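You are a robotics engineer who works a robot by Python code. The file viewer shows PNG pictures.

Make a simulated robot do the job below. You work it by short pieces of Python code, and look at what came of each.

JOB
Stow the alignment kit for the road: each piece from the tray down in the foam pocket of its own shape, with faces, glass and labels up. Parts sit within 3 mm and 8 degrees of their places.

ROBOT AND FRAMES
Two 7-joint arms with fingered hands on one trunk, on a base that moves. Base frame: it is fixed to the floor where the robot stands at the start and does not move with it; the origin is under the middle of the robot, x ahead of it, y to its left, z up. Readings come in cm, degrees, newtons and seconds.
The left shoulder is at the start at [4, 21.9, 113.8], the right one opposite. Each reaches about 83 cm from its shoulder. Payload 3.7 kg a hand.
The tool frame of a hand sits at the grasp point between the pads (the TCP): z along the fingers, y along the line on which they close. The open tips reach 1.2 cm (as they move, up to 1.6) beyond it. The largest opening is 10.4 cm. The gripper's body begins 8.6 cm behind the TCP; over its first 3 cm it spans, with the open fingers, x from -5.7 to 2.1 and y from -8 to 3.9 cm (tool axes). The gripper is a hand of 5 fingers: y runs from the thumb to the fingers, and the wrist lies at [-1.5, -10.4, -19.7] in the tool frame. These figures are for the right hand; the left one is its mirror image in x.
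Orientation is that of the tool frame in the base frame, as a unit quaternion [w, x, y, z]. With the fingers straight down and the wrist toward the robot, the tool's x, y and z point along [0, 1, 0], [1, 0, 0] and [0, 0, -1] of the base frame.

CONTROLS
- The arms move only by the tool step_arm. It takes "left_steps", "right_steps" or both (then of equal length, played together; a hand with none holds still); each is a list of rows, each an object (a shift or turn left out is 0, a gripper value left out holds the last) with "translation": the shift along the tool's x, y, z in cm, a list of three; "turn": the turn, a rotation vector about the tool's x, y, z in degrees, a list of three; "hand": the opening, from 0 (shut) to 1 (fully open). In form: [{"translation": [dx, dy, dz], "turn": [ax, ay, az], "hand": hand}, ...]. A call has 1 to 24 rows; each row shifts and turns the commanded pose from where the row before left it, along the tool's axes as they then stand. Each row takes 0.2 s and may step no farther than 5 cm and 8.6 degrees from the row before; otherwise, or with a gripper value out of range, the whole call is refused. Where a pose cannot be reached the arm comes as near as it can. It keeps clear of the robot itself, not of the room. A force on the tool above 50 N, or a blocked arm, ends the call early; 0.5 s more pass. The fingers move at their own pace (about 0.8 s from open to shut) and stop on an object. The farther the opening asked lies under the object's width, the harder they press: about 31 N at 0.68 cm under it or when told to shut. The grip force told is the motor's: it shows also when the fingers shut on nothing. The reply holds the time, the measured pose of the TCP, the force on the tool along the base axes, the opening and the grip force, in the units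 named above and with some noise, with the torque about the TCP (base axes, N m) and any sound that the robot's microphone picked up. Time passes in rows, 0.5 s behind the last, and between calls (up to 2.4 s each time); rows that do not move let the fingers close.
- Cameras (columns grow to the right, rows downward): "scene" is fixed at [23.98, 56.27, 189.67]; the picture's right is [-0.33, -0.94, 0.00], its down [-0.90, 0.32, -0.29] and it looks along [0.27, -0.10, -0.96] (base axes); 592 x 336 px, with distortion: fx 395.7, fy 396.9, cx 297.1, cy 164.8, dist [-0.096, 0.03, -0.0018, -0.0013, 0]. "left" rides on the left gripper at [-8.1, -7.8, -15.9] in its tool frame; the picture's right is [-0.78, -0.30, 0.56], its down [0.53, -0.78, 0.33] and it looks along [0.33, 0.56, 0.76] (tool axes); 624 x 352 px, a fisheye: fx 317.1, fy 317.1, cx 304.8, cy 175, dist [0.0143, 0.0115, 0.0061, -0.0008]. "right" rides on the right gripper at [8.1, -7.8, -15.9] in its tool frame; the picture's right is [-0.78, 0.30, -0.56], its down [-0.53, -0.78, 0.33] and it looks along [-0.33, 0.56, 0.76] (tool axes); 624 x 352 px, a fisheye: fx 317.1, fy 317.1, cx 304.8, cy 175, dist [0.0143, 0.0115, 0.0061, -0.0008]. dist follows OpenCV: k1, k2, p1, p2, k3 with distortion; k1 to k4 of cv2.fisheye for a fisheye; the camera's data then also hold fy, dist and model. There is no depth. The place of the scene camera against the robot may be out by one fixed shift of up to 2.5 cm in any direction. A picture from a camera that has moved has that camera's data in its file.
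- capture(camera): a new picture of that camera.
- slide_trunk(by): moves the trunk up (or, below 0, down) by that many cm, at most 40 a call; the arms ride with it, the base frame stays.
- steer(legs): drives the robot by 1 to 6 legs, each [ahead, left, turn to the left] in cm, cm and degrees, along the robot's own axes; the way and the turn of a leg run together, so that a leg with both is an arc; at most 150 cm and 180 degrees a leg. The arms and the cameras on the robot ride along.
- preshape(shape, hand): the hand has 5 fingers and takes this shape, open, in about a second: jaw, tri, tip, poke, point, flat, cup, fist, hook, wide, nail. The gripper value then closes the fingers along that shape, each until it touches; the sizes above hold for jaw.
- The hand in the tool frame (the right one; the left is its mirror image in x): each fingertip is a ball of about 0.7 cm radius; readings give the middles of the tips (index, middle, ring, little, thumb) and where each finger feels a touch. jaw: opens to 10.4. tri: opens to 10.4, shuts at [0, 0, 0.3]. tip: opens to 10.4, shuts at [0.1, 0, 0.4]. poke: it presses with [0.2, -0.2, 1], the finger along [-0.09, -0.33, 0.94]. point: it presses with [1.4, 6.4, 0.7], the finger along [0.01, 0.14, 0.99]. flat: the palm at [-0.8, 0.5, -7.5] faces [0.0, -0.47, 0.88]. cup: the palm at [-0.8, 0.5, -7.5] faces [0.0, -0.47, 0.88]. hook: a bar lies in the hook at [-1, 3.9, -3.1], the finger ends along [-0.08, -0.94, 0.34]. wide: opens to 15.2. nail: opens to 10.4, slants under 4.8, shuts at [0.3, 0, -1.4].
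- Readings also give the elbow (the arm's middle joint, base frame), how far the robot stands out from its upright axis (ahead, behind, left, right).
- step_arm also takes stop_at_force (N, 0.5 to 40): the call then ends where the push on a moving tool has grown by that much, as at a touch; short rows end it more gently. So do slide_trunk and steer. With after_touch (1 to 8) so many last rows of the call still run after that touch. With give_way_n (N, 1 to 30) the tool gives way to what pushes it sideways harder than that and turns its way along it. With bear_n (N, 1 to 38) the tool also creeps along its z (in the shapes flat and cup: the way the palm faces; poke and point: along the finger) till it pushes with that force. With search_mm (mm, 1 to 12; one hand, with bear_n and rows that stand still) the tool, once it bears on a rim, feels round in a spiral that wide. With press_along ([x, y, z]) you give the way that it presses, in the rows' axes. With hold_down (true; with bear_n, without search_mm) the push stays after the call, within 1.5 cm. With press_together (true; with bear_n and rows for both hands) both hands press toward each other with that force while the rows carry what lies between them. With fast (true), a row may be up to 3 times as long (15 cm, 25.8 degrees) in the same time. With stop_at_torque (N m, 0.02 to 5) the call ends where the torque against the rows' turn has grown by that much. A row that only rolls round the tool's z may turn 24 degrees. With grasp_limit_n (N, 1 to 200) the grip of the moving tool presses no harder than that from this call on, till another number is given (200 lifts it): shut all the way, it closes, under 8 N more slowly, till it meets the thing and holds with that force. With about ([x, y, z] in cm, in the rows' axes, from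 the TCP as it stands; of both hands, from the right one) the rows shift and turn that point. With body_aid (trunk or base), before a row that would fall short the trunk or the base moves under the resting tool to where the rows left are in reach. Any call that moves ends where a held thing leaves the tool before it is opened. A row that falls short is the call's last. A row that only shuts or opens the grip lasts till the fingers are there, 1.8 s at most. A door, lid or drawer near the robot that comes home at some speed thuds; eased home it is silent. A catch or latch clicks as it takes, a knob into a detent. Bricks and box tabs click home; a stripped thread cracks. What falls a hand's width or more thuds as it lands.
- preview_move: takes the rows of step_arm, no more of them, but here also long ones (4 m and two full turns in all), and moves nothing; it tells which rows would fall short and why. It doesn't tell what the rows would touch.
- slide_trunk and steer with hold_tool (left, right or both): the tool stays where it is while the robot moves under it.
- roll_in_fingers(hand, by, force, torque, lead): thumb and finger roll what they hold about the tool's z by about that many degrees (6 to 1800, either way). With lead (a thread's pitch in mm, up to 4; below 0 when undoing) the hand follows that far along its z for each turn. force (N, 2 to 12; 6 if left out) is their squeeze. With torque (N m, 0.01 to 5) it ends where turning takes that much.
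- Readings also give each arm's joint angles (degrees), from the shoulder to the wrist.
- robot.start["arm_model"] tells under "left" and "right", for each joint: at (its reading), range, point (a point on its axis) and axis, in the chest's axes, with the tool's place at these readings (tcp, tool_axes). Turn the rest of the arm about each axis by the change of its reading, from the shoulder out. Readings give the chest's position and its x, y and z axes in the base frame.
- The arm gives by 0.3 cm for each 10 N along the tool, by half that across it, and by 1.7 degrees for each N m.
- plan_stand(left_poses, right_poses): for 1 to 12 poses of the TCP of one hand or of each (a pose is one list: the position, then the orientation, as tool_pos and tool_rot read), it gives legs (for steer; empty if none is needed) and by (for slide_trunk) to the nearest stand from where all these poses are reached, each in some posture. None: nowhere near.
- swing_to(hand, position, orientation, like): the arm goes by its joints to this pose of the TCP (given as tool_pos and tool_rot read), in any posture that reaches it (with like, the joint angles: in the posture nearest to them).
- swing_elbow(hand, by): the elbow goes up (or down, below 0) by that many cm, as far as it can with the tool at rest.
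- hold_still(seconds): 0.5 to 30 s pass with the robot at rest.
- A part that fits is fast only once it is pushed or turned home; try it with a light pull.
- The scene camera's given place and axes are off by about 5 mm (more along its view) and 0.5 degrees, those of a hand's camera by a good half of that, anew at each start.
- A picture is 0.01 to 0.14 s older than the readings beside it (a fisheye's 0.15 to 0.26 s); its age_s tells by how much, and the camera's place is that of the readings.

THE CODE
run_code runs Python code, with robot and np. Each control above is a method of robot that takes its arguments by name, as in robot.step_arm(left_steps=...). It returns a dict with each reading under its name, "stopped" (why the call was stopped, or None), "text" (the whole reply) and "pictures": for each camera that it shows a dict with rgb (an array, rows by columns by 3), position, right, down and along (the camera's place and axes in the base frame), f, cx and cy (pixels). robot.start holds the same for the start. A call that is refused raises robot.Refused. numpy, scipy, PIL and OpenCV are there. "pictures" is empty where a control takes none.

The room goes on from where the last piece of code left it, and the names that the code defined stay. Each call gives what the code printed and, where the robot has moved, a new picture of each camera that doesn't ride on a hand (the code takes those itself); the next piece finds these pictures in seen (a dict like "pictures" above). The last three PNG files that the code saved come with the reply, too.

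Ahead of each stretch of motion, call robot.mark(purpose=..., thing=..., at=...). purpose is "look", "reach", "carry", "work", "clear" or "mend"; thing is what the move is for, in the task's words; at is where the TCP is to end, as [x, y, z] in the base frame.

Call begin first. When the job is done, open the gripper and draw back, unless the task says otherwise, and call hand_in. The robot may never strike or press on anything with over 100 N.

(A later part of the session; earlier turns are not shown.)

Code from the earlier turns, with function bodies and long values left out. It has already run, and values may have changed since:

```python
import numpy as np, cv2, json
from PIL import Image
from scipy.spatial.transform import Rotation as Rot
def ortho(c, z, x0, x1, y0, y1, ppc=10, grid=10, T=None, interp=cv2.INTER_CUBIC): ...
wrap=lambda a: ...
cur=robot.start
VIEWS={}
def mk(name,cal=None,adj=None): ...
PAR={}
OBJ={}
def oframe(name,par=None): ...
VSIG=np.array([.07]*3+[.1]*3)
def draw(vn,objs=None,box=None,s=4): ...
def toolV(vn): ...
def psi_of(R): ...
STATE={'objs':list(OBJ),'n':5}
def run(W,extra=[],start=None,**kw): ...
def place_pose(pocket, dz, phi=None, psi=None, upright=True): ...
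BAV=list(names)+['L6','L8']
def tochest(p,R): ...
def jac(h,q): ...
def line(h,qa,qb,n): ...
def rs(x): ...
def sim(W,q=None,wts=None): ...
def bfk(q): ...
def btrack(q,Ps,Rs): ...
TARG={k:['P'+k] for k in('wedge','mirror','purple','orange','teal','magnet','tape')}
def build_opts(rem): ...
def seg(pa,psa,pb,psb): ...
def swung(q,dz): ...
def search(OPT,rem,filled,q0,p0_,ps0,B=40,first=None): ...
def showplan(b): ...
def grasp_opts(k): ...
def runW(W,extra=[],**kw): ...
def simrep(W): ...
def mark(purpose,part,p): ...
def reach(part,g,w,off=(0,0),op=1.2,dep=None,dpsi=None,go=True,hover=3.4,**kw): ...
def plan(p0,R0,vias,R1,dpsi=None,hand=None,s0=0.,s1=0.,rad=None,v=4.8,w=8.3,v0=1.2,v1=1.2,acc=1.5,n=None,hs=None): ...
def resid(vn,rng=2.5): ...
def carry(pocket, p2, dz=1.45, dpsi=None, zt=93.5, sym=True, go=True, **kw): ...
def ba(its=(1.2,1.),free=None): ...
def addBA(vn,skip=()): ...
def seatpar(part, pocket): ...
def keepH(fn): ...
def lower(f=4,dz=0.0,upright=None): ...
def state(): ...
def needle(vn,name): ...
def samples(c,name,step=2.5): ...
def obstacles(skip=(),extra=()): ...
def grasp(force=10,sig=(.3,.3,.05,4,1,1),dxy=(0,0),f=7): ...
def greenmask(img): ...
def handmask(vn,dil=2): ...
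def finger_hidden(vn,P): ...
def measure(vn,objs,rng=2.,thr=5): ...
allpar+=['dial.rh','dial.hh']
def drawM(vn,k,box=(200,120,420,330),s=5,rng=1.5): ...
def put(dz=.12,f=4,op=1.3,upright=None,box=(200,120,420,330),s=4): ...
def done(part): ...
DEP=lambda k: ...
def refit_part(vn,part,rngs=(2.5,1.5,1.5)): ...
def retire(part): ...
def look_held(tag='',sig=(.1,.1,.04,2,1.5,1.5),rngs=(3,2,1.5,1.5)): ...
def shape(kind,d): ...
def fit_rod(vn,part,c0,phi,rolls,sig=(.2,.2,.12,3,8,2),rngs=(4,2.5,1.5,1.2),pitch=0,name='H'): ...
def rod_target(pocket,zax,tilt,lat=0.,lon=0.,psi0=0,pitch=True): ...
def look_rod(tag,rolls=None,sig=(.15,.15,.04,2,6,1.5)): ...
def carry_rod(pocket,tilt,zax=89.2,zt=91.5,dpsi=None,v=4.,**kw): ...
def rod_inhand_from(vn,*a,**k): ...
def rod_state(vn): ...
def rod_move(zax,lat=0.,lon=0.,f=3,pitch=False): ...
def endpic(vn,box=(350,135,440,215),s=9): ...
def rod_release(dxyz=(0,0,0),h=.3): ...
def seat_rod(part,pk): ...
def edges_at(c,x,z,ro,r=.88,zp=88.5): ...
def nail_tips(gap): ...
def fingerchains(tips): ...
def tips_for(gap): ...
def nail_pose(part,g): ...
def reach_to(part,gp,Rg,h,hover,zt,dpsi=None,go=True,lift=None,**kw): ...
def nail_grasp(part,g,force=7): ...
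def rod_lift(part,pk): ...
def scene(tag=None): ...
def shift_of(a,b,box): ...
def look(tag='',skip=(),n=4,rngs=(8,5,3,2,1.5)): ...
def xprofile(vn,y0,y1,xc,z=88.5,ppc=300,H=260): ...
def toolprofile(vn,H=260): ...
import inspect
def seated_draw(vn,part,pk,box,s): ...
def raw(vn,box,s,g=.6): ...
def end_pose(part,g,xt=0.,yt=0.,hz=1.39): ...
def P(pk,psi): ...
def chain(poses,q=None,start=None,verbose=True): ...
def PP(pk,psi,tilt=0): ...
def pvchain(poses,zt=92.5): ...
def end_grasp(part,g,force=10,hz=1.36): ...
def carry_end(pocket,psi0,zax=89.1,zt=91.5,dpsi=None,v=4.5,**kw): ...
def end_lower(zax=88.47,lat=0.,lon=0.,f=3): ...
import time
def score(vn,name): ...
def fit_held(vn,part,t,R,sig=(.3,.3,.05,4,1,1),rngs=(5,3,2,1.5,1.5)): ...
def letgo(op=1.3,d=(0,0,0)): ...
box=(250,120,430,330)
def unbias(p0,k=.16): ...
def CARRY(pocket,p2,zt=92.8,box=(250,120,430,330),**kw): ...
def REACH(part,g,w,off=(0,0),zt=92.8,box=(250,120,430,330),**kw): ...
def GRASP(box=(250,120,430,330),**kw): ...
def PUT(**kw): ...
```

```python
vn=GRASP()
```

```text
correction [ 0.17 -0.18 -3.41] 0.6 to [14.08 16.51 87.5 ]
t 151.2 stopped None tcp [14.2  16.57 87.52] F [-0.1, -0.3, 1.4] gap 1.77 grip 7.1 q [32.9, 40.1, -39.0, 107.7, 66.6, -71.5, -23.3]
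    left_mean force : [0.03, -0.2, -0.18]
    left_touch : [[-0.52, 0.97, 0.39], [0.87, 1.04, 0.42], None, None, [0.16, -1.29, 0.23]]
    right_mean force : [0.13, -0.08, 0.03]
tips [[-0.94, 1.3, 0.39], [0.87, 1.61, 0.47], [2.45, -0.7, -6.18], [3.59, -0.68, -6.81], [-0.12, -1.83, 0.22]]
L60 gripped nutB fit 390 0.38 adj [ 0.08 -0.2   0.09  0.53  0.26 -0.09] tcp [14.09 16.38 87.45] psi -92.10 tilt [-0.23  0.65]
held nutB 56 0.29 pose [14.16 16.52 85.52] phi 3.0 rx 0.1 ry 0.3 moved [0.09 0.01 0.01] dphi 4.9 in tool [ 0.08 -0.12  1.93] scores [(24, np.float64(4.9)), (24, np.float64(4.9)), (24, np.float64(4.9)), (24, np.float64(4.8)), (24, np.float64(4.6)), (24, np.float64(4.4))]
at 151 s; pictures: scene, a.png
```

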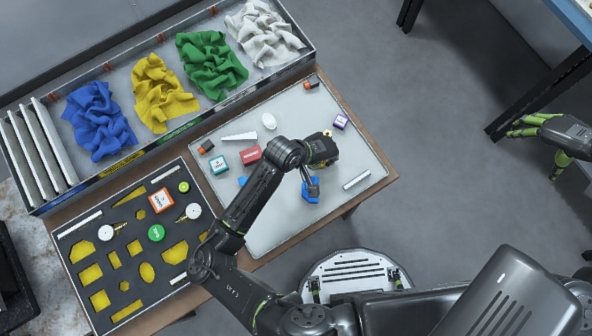

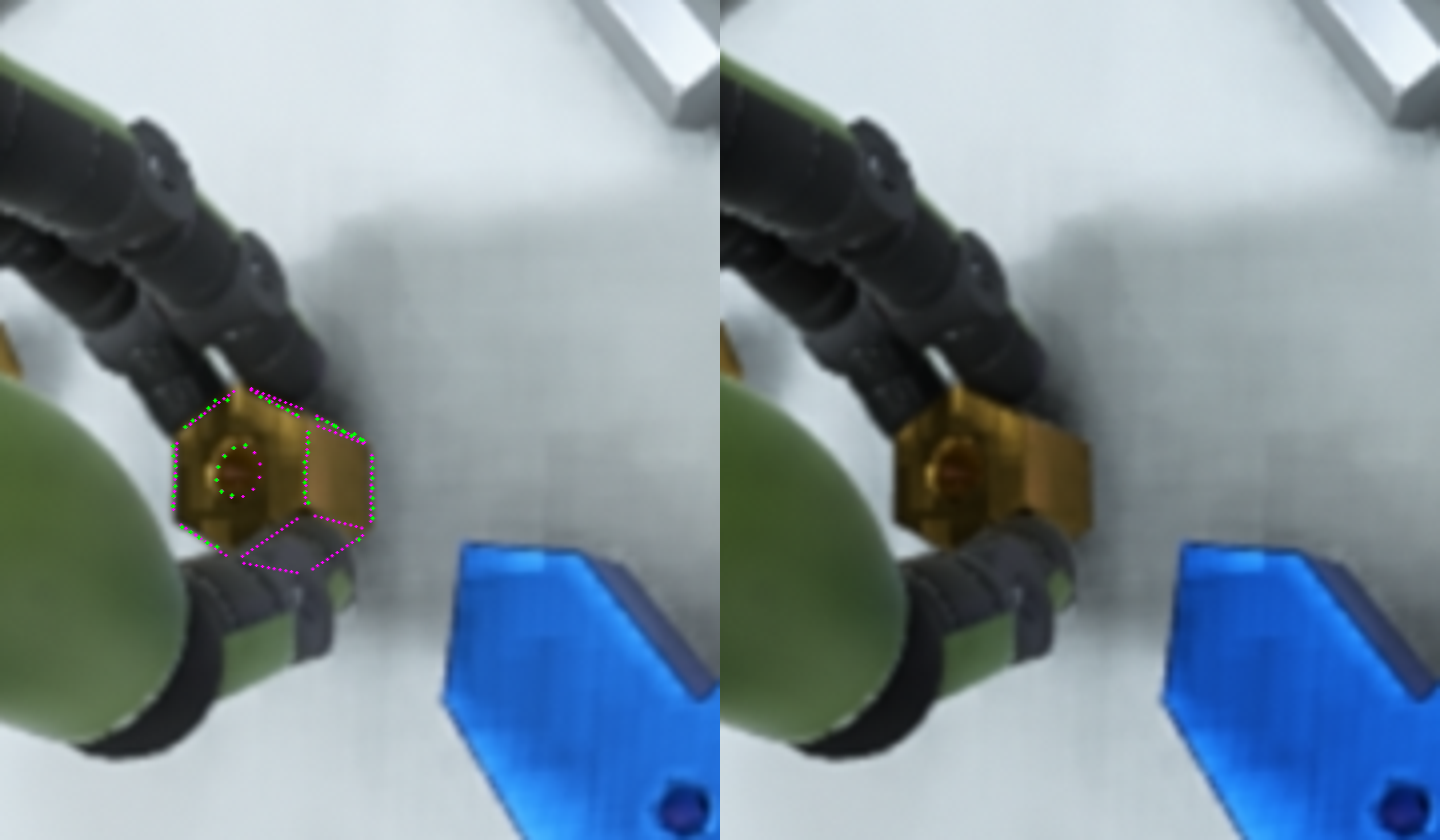

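```python
vn=CARRY('Phex1',0); print(cur['left_fingertips'])
```

```text
rows 16 psi -5.1 clear [('s_tape', 1.49), ('s_orange', 2.06), ('s_dialA', 3.65)]
sim: min margin 24 (joint 4) end [  6. 109. -52.  94.  92. -10.  25.]
preview 16 every row is in reach
t 155.3 stopped None tcp [27.98 64.7  89.92] F [0.3, 0.0, 0.2] gap 1.83 grip 10.2 q [5.7, 109.1, -52.2, 93.9, 94.2, -8.7, 23.4]
    left_touch : [[-0.46, 0.98, 0.27], [0.88, 1.13, 0.38], None, None, [0.05, -1.15, 0.32]]
L61 over Phex1 fit 817 0.36 adj [-0.16  0.01  0.03 -0.08 -0.27  0.21] tcp [27.75 64.74 89.97] psi -4.76 tilt [ 0.52 -0.84]
held nutB 58 0.19 pose [27.67 64.84 88.05] phi 92.2 rx -0.8 ry 0.7 moved [0.02 0.04 0.01] dphi 1.8 in tool [ 0.12 -0.1   1.92] scores [(34, np.float64(1.8)), (34, np.float64(1.8)), (34, np.float64(1.8)), (34, np.float64(1.8))]
  part at [27.68 64.84 88.04] phi 92.2
  off pocket [-0.14  0.49  1.02] dphi 2.2
[[-0.79, 1.25, 0.27], [0.87, 1.61, 0.47], [2.53, -0.49, -6.49], [3.74, -0.52, -7.05], [-0.11, -1.72, 0.28]]
at 155 s; pictures: scene, a.png
```

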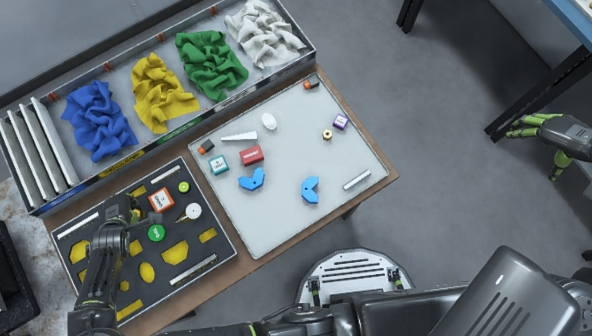

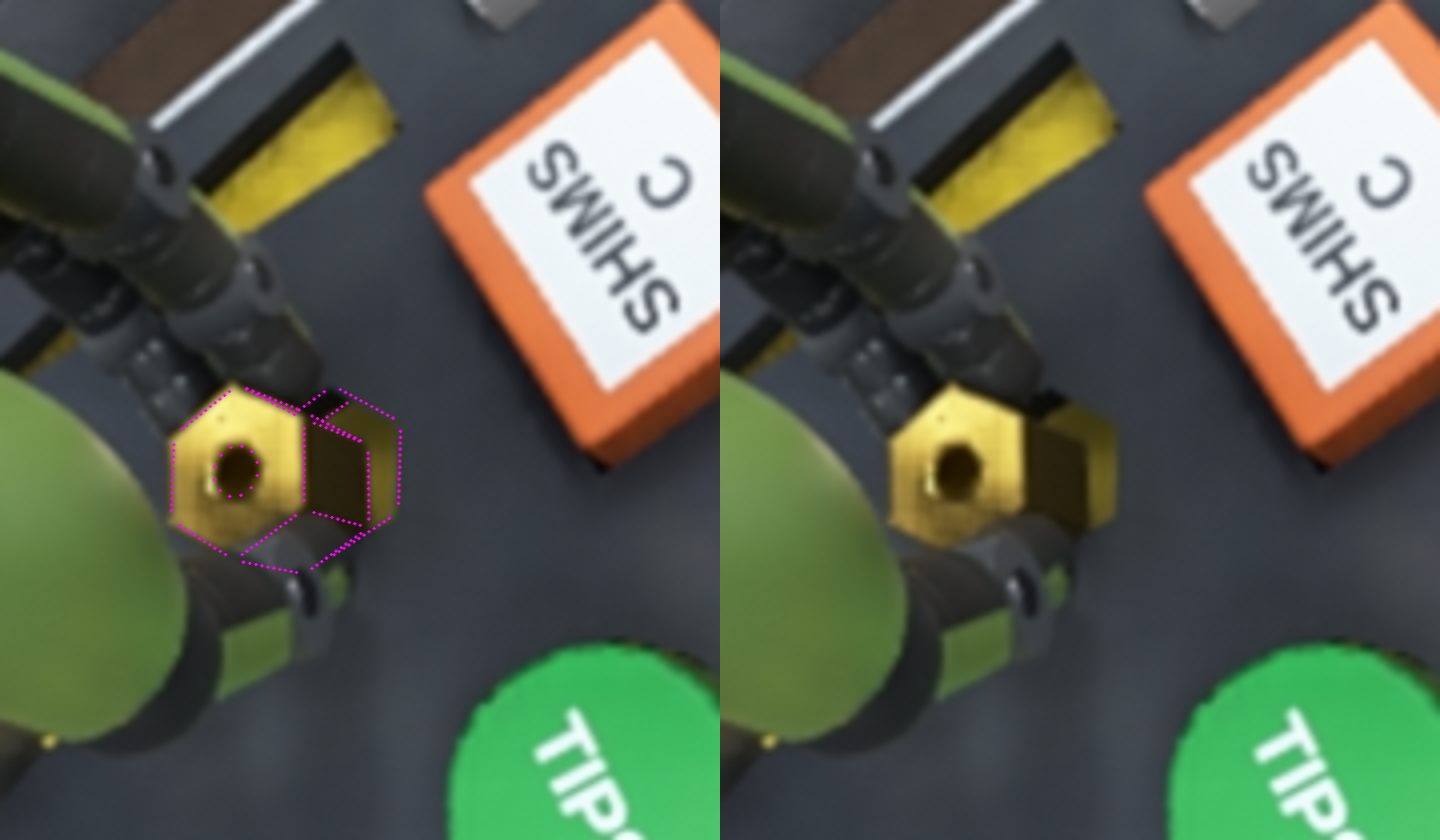

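```python
vn=PUT(); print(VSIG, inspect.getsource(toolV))
```

```text
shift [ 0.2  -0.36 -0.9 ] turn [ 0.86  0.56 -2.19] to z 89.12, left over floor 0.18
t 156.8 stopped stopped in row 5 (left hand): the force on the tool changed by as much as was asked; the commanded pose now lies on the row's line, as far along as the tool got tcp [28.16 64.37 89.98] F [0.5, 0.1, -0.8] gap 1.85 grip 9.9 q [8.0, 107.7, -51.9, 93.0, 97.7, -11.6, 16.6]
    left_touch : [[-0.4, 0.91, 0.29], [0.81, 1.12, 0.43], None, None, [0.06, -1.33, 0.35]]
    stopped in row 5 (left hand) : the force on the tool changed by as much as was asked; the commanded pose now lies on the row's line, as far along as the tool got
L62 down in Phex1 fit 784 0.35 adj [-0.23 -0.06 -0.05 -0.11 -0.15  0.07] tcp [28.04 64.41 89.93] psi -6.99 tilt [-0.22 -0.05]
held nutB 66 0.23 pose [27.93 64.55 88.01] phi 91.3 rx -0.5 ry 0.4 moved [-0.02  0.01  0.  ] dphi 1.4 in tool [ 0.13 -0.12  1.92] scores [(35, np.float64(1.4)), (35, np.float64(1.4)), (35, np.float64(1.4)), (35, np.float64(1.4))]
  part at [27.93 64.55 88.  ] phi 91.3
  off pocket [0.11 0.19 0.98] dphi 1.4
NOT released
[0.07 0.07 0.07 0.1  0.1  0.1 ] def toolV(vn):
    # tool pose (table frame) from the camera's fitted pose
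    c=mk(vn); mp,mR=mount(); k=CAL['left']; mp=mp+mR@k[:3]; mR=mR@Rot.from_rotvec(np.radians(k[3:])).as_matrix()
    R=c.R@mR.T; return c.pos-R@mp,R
at 157 s; pictures: scene, a.png
```

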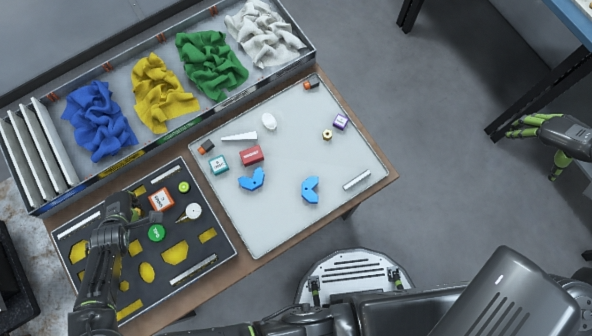

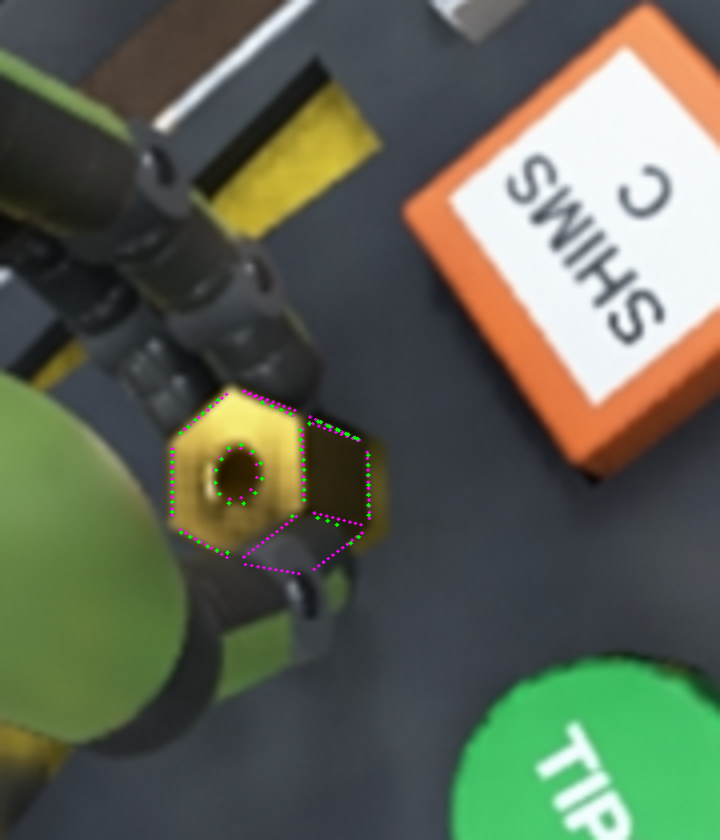

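```python
def lower(f=4,dz=0.0,upright=None):
    pl=STATE['pl']; pocket=pl['pocket']; p,R=STATE['pose']; hp,hR=STATE['inhand']; part=STATE['part']; rnd=grasp_opts(part)[1] is None
    tg,Rt=place_pose(pocket,dz,pl['phi'],psi=psi_of(R) if rnd else None,upright=bool(upright))
    top=min(p[2],tg[2]-dz+PAR['foam.h']+.25); zmin=PAR['foam.z']+PAR['foam.h']+1.33; z1=max(tg[2],zmin); STATE['drop']=z1-tg[2]+dz
    W=[(np.r_[tg[:2],(p[2]+top)/2],Rt,None),(np.r_[tg[:2],top-.05],Rt,None)]; top-=.05
    n=max(1,int(np.ceil((top-z1)/.3))); W+=[(np.r_[tg[:2],top+(z1-top)*i/n],Rt,None) for i in range(1,n+1)]
    print('shift',tg-p,'turn',Rot.from_matrix(Rt@R.T).as_rotvec(degrees=True),'to z %.2f, left over floor %.2f'%(z1,STATE['drop']))
    r=run(W,extra=[{}],stop_at_force=f); vn=look_held('down in '+pocket); print('  off pocket',oframe('H')[0]-oframe(pocket)[0],'dphi %.1f'%wrap(PAR['H.phi']-pl['phi'])); return vn
vn=PUT()
```

```text
shift [-0.12 -0.2  -0.86] turn [ 0.05 -0.14 -1.35] to z 89.18, left over floor 0.24
t 159.1 stopped None tcp [27.94 64.03 89.28] F [0.8, 1.2, -1.8] gap 1.81 grip 9.6 q [8.4, 106.9, -52.7, 93.2, 97.7, -11.0, 14.9]
    left_touch : [[-0.32, 1.0, 0.4], [0.78, 1.14, 0.48], None, None, [0.19, -1.2, 0.38]]
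L63 down in Phex1 fit 769 0.44 adj [-0.09  0.03 -0.08 -0.03 -0.24  0.12] tcp [27.75 64.09 89.21] psi -8.29 tilt [-0.23  0.05]
held nutB 45 0.17 pose [27.68 64.28 87.3 ] phi 90.2 rx -0.5 ry 0.3 moved [0.03 0.04 0.01] dphi 0.1 in tool [ 0.17 -0.09  1.92] scores [(29, np.float64(0.1)), (29, np.float64(0.1)), (29, np.float64(0.1)), (29, np.float64(0.1))]
  part at [27.68 64.28 87.29] phi 90.2
  off pocket [-0.13 -0.08  0.27] dphi 0.2
NOT released
at 159 s; pictures: scene, a.png
```

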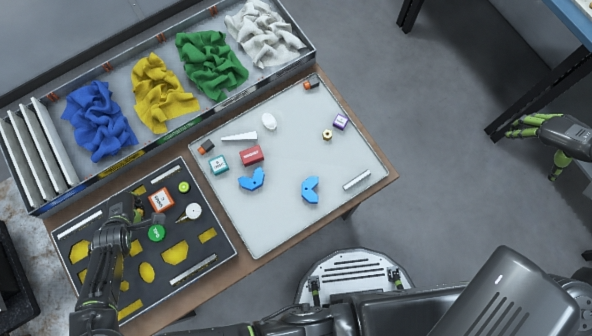

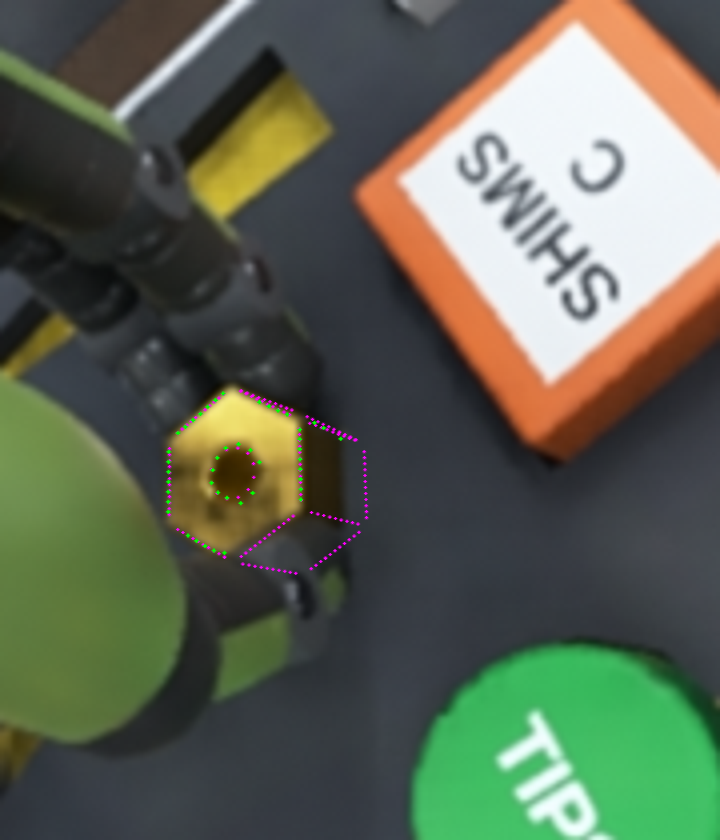

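```python
vn=letgo(); Image.fromarray(np.hstack([drawM(vn,'s_nutB',box,4),raw(vn,box,4,1.)])).save('a.png'); done('nutB')
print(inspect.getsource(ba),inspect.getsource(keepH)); print(len(BAV))
```

```text
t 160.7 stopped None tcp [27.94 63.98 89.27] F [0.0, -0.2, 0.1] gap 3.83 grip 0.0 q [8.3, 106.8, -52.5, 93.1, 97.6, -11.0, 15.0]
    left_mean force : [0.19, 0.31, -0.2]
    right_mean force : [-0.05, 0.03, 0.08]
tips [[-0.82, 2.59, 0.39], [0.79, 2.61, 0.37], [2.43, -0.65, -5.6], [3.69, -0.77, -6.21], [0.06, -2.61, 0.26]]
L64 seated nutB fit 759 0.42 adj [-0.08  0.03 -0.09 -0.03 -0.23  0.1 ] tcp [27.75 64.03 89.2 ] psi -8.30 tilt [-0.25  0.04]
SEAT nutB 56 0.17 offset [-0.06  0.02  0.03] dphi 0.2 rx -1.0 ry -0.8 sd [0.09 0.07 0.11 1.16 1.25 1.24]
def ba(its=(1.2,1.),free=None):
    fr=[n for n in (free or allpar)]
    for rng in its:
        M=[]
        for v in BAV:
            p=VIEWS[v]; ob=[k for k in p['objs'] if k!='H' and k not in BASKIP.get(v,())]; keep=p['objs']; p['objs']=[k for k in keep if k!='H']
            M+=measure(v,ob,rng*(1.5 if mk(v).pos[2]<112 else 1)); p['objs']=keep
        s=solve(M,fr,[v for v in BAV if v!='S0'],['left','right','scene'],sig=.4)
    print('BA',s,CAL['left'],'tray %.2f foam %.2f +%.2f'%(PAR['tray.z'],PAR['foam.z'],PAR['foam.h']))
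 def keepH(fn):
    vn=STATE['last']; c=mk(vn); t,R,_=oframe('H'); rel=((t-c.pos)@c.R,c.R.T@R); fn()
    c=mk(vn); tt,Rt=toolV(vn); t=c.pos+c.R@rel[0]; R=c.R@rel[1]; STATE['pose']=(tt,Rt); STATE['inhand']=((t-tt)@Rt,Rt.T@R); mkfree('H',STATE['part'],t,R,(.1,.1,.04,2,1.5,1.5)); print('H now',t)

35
at 161 s; pictures: scene, a.png
```

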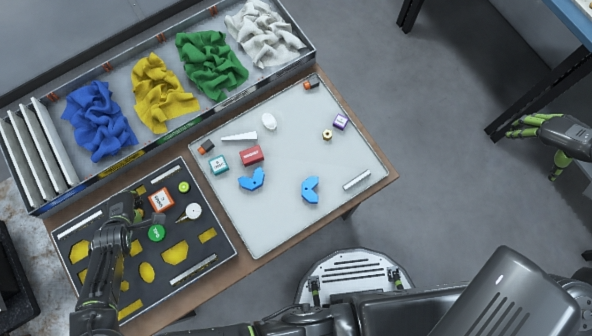

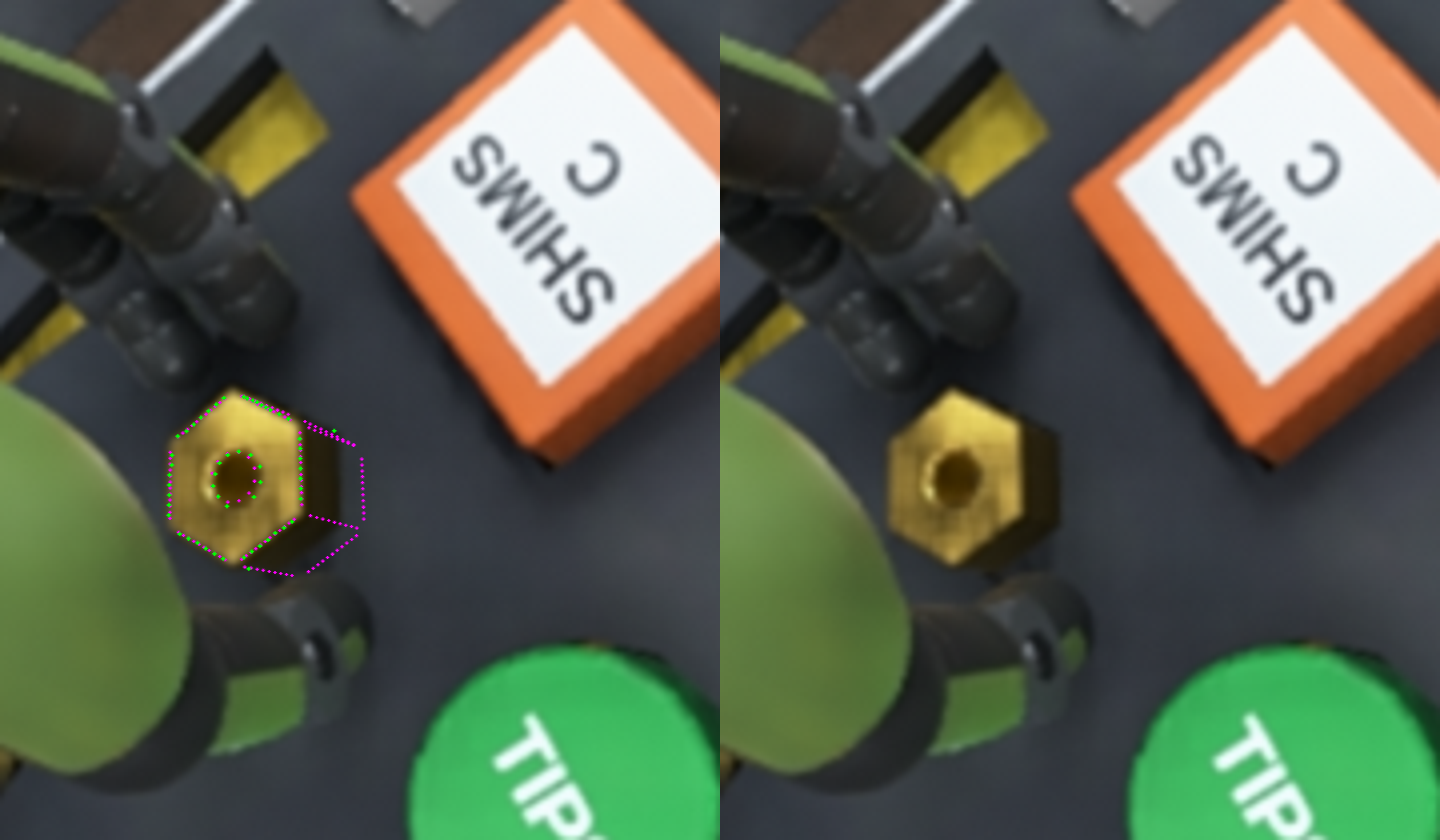

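```python
t0=time.time(); old={k:PAR[k] for k in allpar}; ba(its=(1.2,)); print(time.time()-t0)
print({k:round(PAR[k]-old[k],2) for k in allpar if abs(PAR[k]-old[k])>(.4 if k.endswith('phi') else .04)})
for part,pk in STATE['seat'].items(): print(part,oframe('s_'+part)[0]-oframe(pk)[0])
resid('L64'); STATE['pose']=toolV('L64'); print(STATE['pose'][0])
```

```text
BA (38815, 0.20531161658972638) [-0.31 -0.23  0.04 -0.12  0.41  0.29] tray 85.52 foam 87.02 +0.84
7.937000751495361
{'tape.h': np.float64(-0.08), 'rodSB.y': np.float64(0.06), 'case.l': np.float64(-0.06), 'case.w': np.float64(-0.05), 's_tape.x': np.float64(0.06), 's_dialB.x': np.float64(0.06), 's_dialB.y': np.float64(0.06), 's_dialB.phi': np.float64(-1.07), 's_rodLB.x': np.float64(0.06), 's_rodLA.y': np.float64(-0.05), 's_rodSB.y': np.float64(0.09), 's_dialA.x': np.float64(0.08), 's_dialA.y': np.float64(0.08), 's_dialA.phi': np.float64(0.51), 's_orange.y': np.float64(-0.04), 's_nutB.y': np.float64(-0.06)}
tape [-0.01 -0.04  0.  ]
dialB [-0.04  0.03  0.  ]
rodLB [ 0.05 -0.01  0.  ]
rodLA [ 0.02 -0.08  0.  ]
rodSB [-0.05  0.06  0.  ]
dialA [0.02 0.   0.  ]
orange [-0.01 -0.06  0.  ]
nutB [-0.05 -0.07  0.  ]
L64 teal 117 0.26; plugB 6 0.10; Pwedge 59 0.09; Pbr1 2 0.11; Pbr2 5 0.06; Phex1 17 0.46; Ppurple 8 0.14; Pplug2 31 0.06; s_level 49 1.11; case 65 0.56; s_tape 43 0.86; s_dialB 62 0.37; s_rodSB 102 0.58; s_dialA 30 0.26; s_orange 228 0.28; s_nutB 59 0.22
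[27.8  63.98 89.2 ]
at 161 s; pictures: none, as the robot has not moved
```

```python
def around(vn,name,half=28,s=6,objs=None,g=.8):
    c=mk(vn); uv=c.proj((oframe(name)[0]+[0,0,1.2])[None])[0]; b=(int(uv[0])-half,int(uv[1])-half,int(uv[0])+half,int(uv[1])+half)
    return np.vstack([draw(vn,objs or [name],b,s),raw(vn,b,s,g)])
Image.fromarray(np.hstack([around(v,'s_level',24,6) for v in('L44','L47','L50','L61','L64')])).save('a.png')
Image.fromarray(np.hstack([around(v,'s_tape',50,3) for v in('L47','L50','L58','L64')])).save('b.png')
print(oframe('s_level')[2],oframe('Plevel')[2],oframe('s_tape')[2],oframe('Ptape')[2])
```

```text
{'x': np.float64(27.82572088274581), 'y': np.float64(50.966560323039566), 'phi': 0.0, 'z': np.float64(87.02029946684387), 'r': np.float64(1.5588976596029578), 'h': np.float64(1.8732127874980156), 'ri': np.float64(1.3387354588081686)} {'x': np.float64(27.790279840152095), 'y': np.float64(50.960610338862125), 'phi': 0.0, 'z': np.float64(87.02029946684387), 'r': np.float64(1.7080299762609983), 'h': np.float64(0.835041089306225)} {'x': np.float64(20.821303972244056), 'y': np.float64(62.618403380301736), 'phi': -0.3342956248923272, 'z': np.float64(87.02029946684387), 'r': np.float64(2.14056460734413), 'h': np.float64(1.9399846516010277)} {'x': np.float64(20.834341557842297), 'y': np.float64(62.660811413226604), 'phi': 0.0, 'z': np.float64(87.02029946684387), 'r': np.float64(2.296523880158192), 'h': np.float64(0.835041089306225)}
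at 161 s; pictures: a.png, b.png
```

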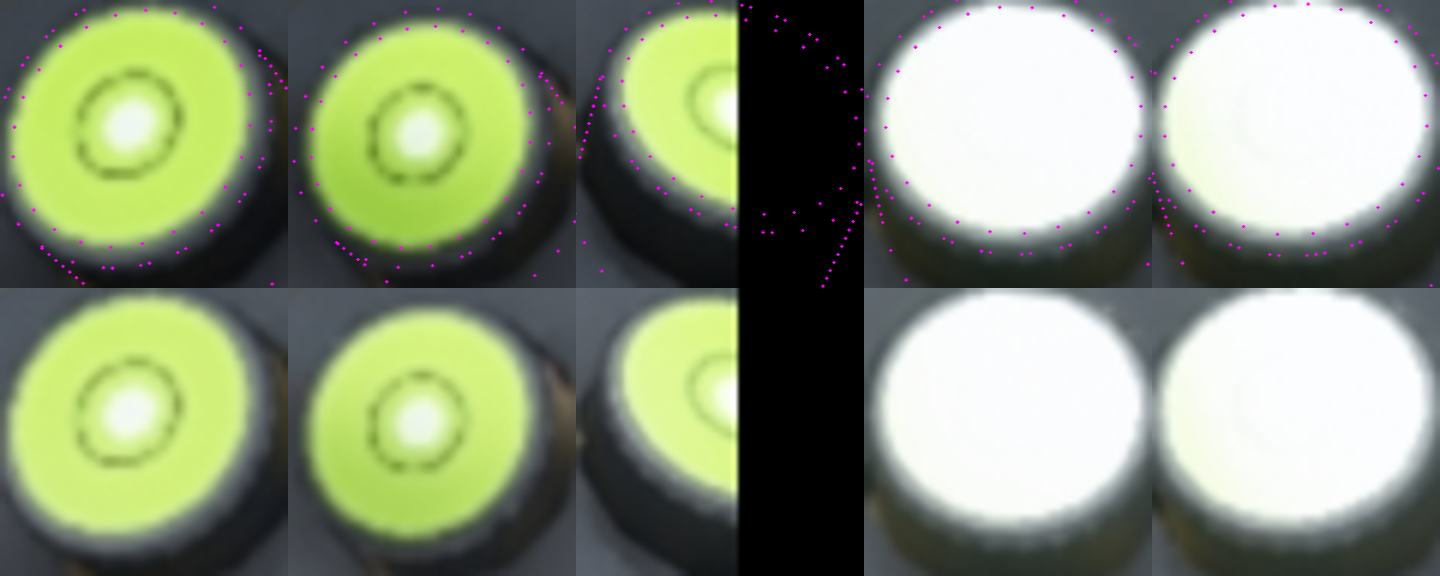

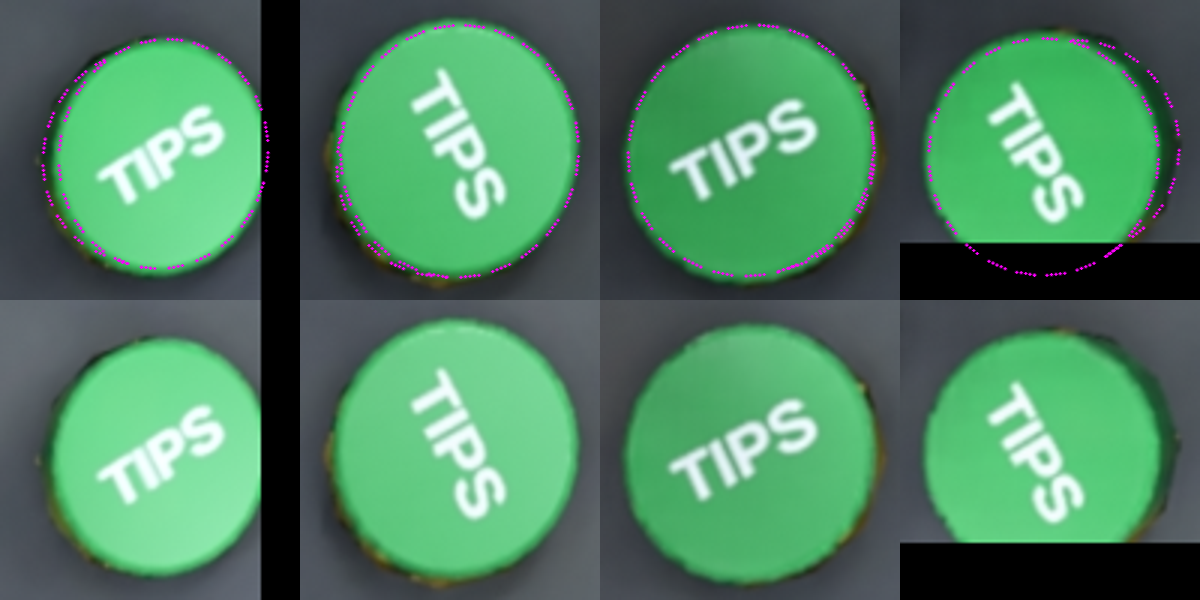

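```python
print(TARG)
for k in('brA','brB','Pbr1','Pbr2','magnet','Pmagnet','wedge','Pwedge','mirror','Pmirror','teal','Pteal','purple','Ppurple'): print(k,{a:round(float(b),2) for a,b in oframe(k)[2].items()},[v for a,v in OBJ[k]['m'].items() if a not in('x','y','phi','z')][:3])
vs=scene()
im=ortho(mk(vs),87.7,0,42,0,90,14,False); Image.fromarray(np.clip(im,0,255).astype(np.uint8) if isinstance(im,np.ndarray) else np.array(im)).save('a.png')
```

```text
{'wedge': ['Pwedge'], 'mirror': ['Pmirror'], 'purple': ['Ppurple'], 'orange': ['Porange'], 'teal': ['Pteal'], 'magnet': ['Pmagnet'], 'tape': ['Ptape'], 'plugA': ['Pplug1', 'Pplug2'], 'plugB': ['Pplug1', 'Pplug2'], 'rodLA': ['Plong1', 'Plong2'], 'rodLB': ['Plong1', 'Plong2'], 'rodSA': ['Pshort1', 'Pshort2'], 'rodSB': ['Pshort1', 'Pshort2'], 'dialA': ['Pdial1', 'Pdial2'], 'dialB': ['Pdial1', 'Pdial2'], 'nutA': ['Phex1', 'Phex2'], 'nutB': ['Phex1', 'Phex2'], 'brA': ['Pbr2'], 'brB': ['Pbr1']}
brA {'x': 9.82, 'y': 23.07, 'phi': -123.82, 'z': 85.52, 'D': 4.37, 'W': 6.95, 'xn': 0.34, 'wn': 1.84, 'xs': -0.01, 'wb': 1.6, 'h': 2.18, 'ri': 0.32, 'xh': -1.02} ['br.D', 'br.W', 'br.xn']
brB {'x': 20.11, 'y': 34.51, 'phi': -2.07, 'z': 85.52, 'D': 4.37, 'W': 6.95, 'xn': 0.34, 'wn': 1.84, 'xs': -0.01, 'wb': 1.6, 'h': 2.18, 'ri': 0.32, 'xh': -1.02} ['br.D', 'br.W', 'br.xn']
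Pbr1 {'x': 27.85, 'y': 82.25, 'phi': 179.92, 'z': 87.02, 'D': 4.57, 'W': 7.18, 'xs': -0.03, 'wb': 1.65, 'h': 0.84} ['Pbr.D', 'Pbr.W', 'Pbr.xs']
Pbr2 {'x': 13.67, 'y': 61.0, 'phi': -0.04, 'z': 87.02, 'D': 4.57, 'W': 7.18, 'xs': -0.03, 'wb': 1.65, 'h': 0.84} ['Pbr.D', 'Pbr.W', 'Pbr.xs']
magnet {'x': 26.14, 'y': 31.31, 'phi': 79.42, 'z': 85.52, 'l': 5.65, 'w': 3.64, 'h': 2.89} ['magnet.l', 'magnet.w', 'magnet.h']
Pmagnet {'x': 20.88, 'y': 82.61, 'phi': 90.09, 'z': 87.02, 'l': 5.98, 'w': 3.96, 'h': 0.84} ['Pmagnet.l', 'Pmagnet.w', 'foam.h']
wedge {'x': 32.78, 'y': 31.58, 'phi': 64.23, 'z': 85.52, 'l': 9.92, 'wb': 2.39, 'wt': 0.64, 'h': 1.72} ['wedge.l', 'wedge.wb', 'wedge.wt']
Pwedge {'x': 33.71, 'y': 65.26, 'phi': 89.89, 'z': 87.02, 'l': 10.15, 'wb': 2.58, 'wt': 0.75, 'h': 0.84} ['Pwedge.l', 'Pwedge.wb', 'Pwedge.wt']
mirror {'x': 32.35, 'y': 22.05, 'phi': -1.17, 'z': 85.52, 'a': 2.75, 'b': 1.77, 'h': 1.76, 'ai': 2.22, 'bi': 1.38} ['mirror.a', 'mirror.b', 'mirror.h']
Pmirror {'x': 13.7, 'y': 69.69, 'phi': 0.23, 'z': 87.02, 'a': 2.81, 'b': 1.84, 'h': 0.84} ['Pmirror.a', 'Pmirror.b', 'foam.h']
teal {'x': 28.86, 'y': 40.22, 'phi': -6.09, 'z': 85.52, 'l': 4.18, 'h': 2.14, 'lab': 3.09, 'lab2': 3.5} ['teal.l', 'teal.h', 'teal.lab']
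Pteal {'x': 13.71, 'y': 83.2, 'phi': -0.05, 'z': 87.02, 'l': 4.46, 'w': 4.48, 'h': 0.84} ['Pteal.l', 'Pteal.w', 'foam.h']
purple {'x': 21.51, 'y': 5.2, 'phi': 29.0, 'z': 85.52, 'l': 3.28, 'h': 2.16, 'lab': 2.78, 'lab2': 2.46} ['purple.l', 'purple.h', 'purple.lab']
Ppurple {'x': 20.86, 'y': 69.69, 'phi': -0.13, 'z': 87.02, 'l': 3.56, 'w': 3.56, 'h': 0.84} ['Ppurple.l', 'Ppurple.w', 'foam.h']
at 161 s; pictures: a.png
```

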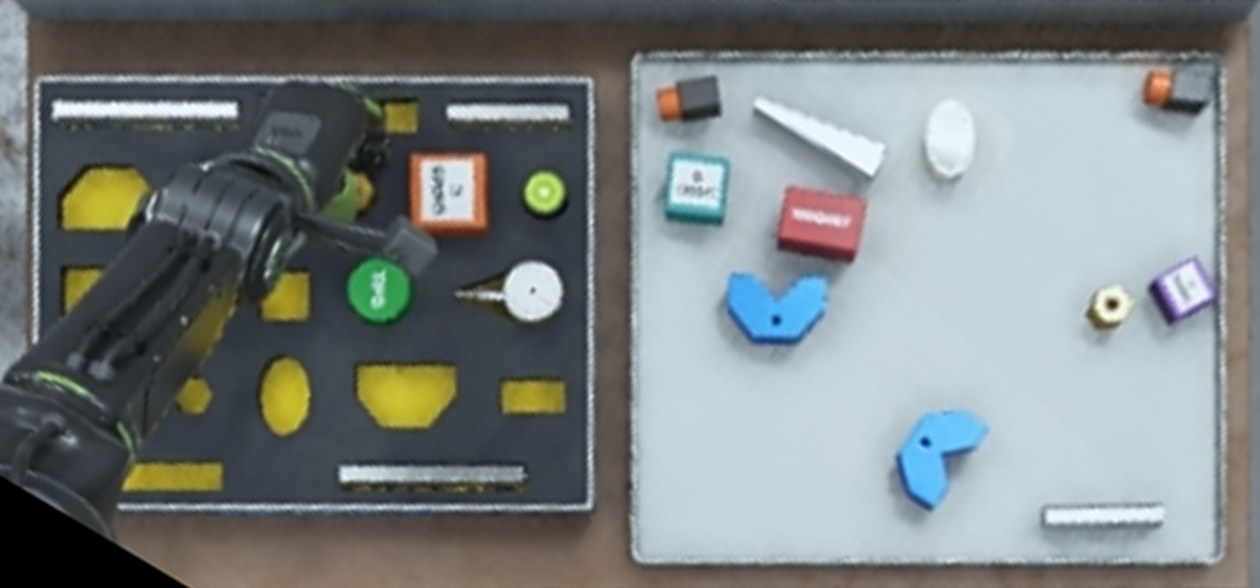

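```python
import linecache
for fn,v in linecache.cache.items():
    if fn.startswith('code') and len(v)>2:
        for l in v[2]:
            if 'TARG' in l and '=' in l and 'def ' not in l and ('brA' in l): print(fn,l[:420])
def views_of(name,dz=1.5,n=3):
    out=[]
    for vn in VIEWS:
        if vn.startswith('L') and name in VIEWS[vn]['objs']:
            c=mk(vn); P_=oframe(name)[0]+[0,0,dz]; uv=c.proj(P_[None])[0]
            if 50<uv[0]<574 and 50<uv[1]<302 and not VIEWS[vn]['mask'][max(int(uv[1])-30,0):int(uv[1])+30,int(uv[0])-30:int(uv[0])+30].any(): out.append((round(np.linalg.norm(c.pos-P_),1),vn))
    return sorted(out)[:n]
rows=[]
for k in('brA','brB','Pbr1','Pbr2'):
    vs_=views_of(k); print(k,vs_); t,Rk,d=oframe(k); ims=[]
    for _,vn in (vs_+vs_+vs_)[:3]:
        c=mk(vn); X,Y=np.meshgrid(np.linspace(-4.5,4.5,360),np.linspace(-3.5,3.5,280)); Q=np.stack([-Y,-X,np.full_like(X,d['h'])],-1)@Rk.T+t; uv=c.proj(Q).astype(np.float32)
        ims.append(np.clip(cv2.remap(c.img,uv[...,0],uv[...,1],cv2.INTER_CUBIC),0,255).astype(np.uint8))
    rows.append(np.hstack(ims) if ims else np.zeros((280,1080,3),np.uint8))
Image.fromarray(np.vstack(rows)).save('a.png')
```

```text
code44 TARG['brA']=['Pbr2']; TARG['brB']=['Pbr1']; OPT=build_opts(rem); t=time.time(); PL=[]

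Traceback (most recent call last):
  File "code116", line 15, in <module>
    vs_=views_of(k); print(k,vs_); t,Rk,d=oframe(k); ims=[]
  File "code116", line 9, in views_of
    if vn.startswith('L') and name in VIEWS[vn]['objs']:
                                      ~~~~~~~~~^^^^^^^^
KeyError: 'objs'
at 161 s; pictures: none, as the robot has not moved
```

```python
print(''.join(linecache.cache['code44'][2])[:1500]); print('-----'); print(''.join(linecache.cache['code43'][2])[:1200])
exec(inspect.getsource(views_of).replace("VIEWS[vn]['objs']","VIEWS[vn].get('objs',())"))
rows=[]
for k in('brA','brB','Pbr1','Pbr2'):
    vs_=views_of(k); print(k,vs_); t,Rk,d=oframe(k); ims=[]
    for _,vn in (vs_+vs_+vs_)[:3]:
        c=mk(vn); X,Y=np.meshgrid(np.linspace(-4.5,4.5,360),np.linspace(-3.5,3.5,280)); Q=np.stack([-Y,-X,np.full_like(X,d['h'])],-1)@Rk.T+t; uv=c.proj(Q).astype(np.float32)
        ims.append(np.clip(cv2.remap(c.img,uv[...,0],uv[...,1],cv2.INTER_CUBIC),0,255).astype(np.uint8))
    rows.append(np.hstack(ims) if ims else np.zeros((280,1080,3),np.uint8))
Image.fromarray(np.vstack(rows)).save('a.png')
```

```text
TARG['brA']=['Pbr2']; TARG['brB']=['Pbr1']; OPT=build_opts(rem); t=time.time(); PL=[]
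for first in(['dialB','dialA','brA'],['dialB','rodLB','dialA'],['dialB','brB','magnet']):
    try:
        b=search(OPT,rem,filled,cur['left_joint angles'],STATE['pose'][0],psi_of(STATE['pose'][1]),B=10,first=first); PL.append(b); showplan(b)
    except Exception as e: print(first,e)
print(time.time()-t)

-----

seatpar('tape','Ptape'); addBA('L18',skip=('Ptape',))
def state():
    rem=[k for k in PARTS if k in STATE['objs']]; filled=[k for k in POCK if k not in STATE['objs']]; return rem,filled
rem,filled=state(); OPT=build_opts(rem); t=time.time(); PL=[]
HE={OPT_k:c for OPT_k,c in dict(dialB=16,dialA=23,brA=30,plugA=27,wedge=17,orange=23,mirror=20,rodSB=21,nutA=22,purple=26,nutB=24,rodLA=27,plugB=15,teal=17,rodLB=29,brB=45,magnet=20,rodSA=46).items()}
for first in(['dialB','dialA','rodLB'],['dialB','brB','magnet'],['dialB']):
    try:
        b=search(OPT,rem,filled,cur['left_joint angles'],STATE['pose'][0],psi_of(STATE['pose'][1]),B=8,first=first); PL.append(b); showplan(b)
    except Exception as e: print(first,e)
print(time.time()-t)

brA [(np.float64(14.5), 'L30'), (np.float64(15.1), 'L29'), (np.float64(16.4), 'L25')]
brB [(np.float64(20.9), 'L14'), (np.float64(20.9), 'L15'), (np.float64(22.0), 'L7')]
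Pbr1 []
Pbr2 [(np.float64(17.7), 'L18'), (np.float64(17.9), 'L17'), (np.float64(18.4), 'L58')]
at 161 s; pictures: a.png
```

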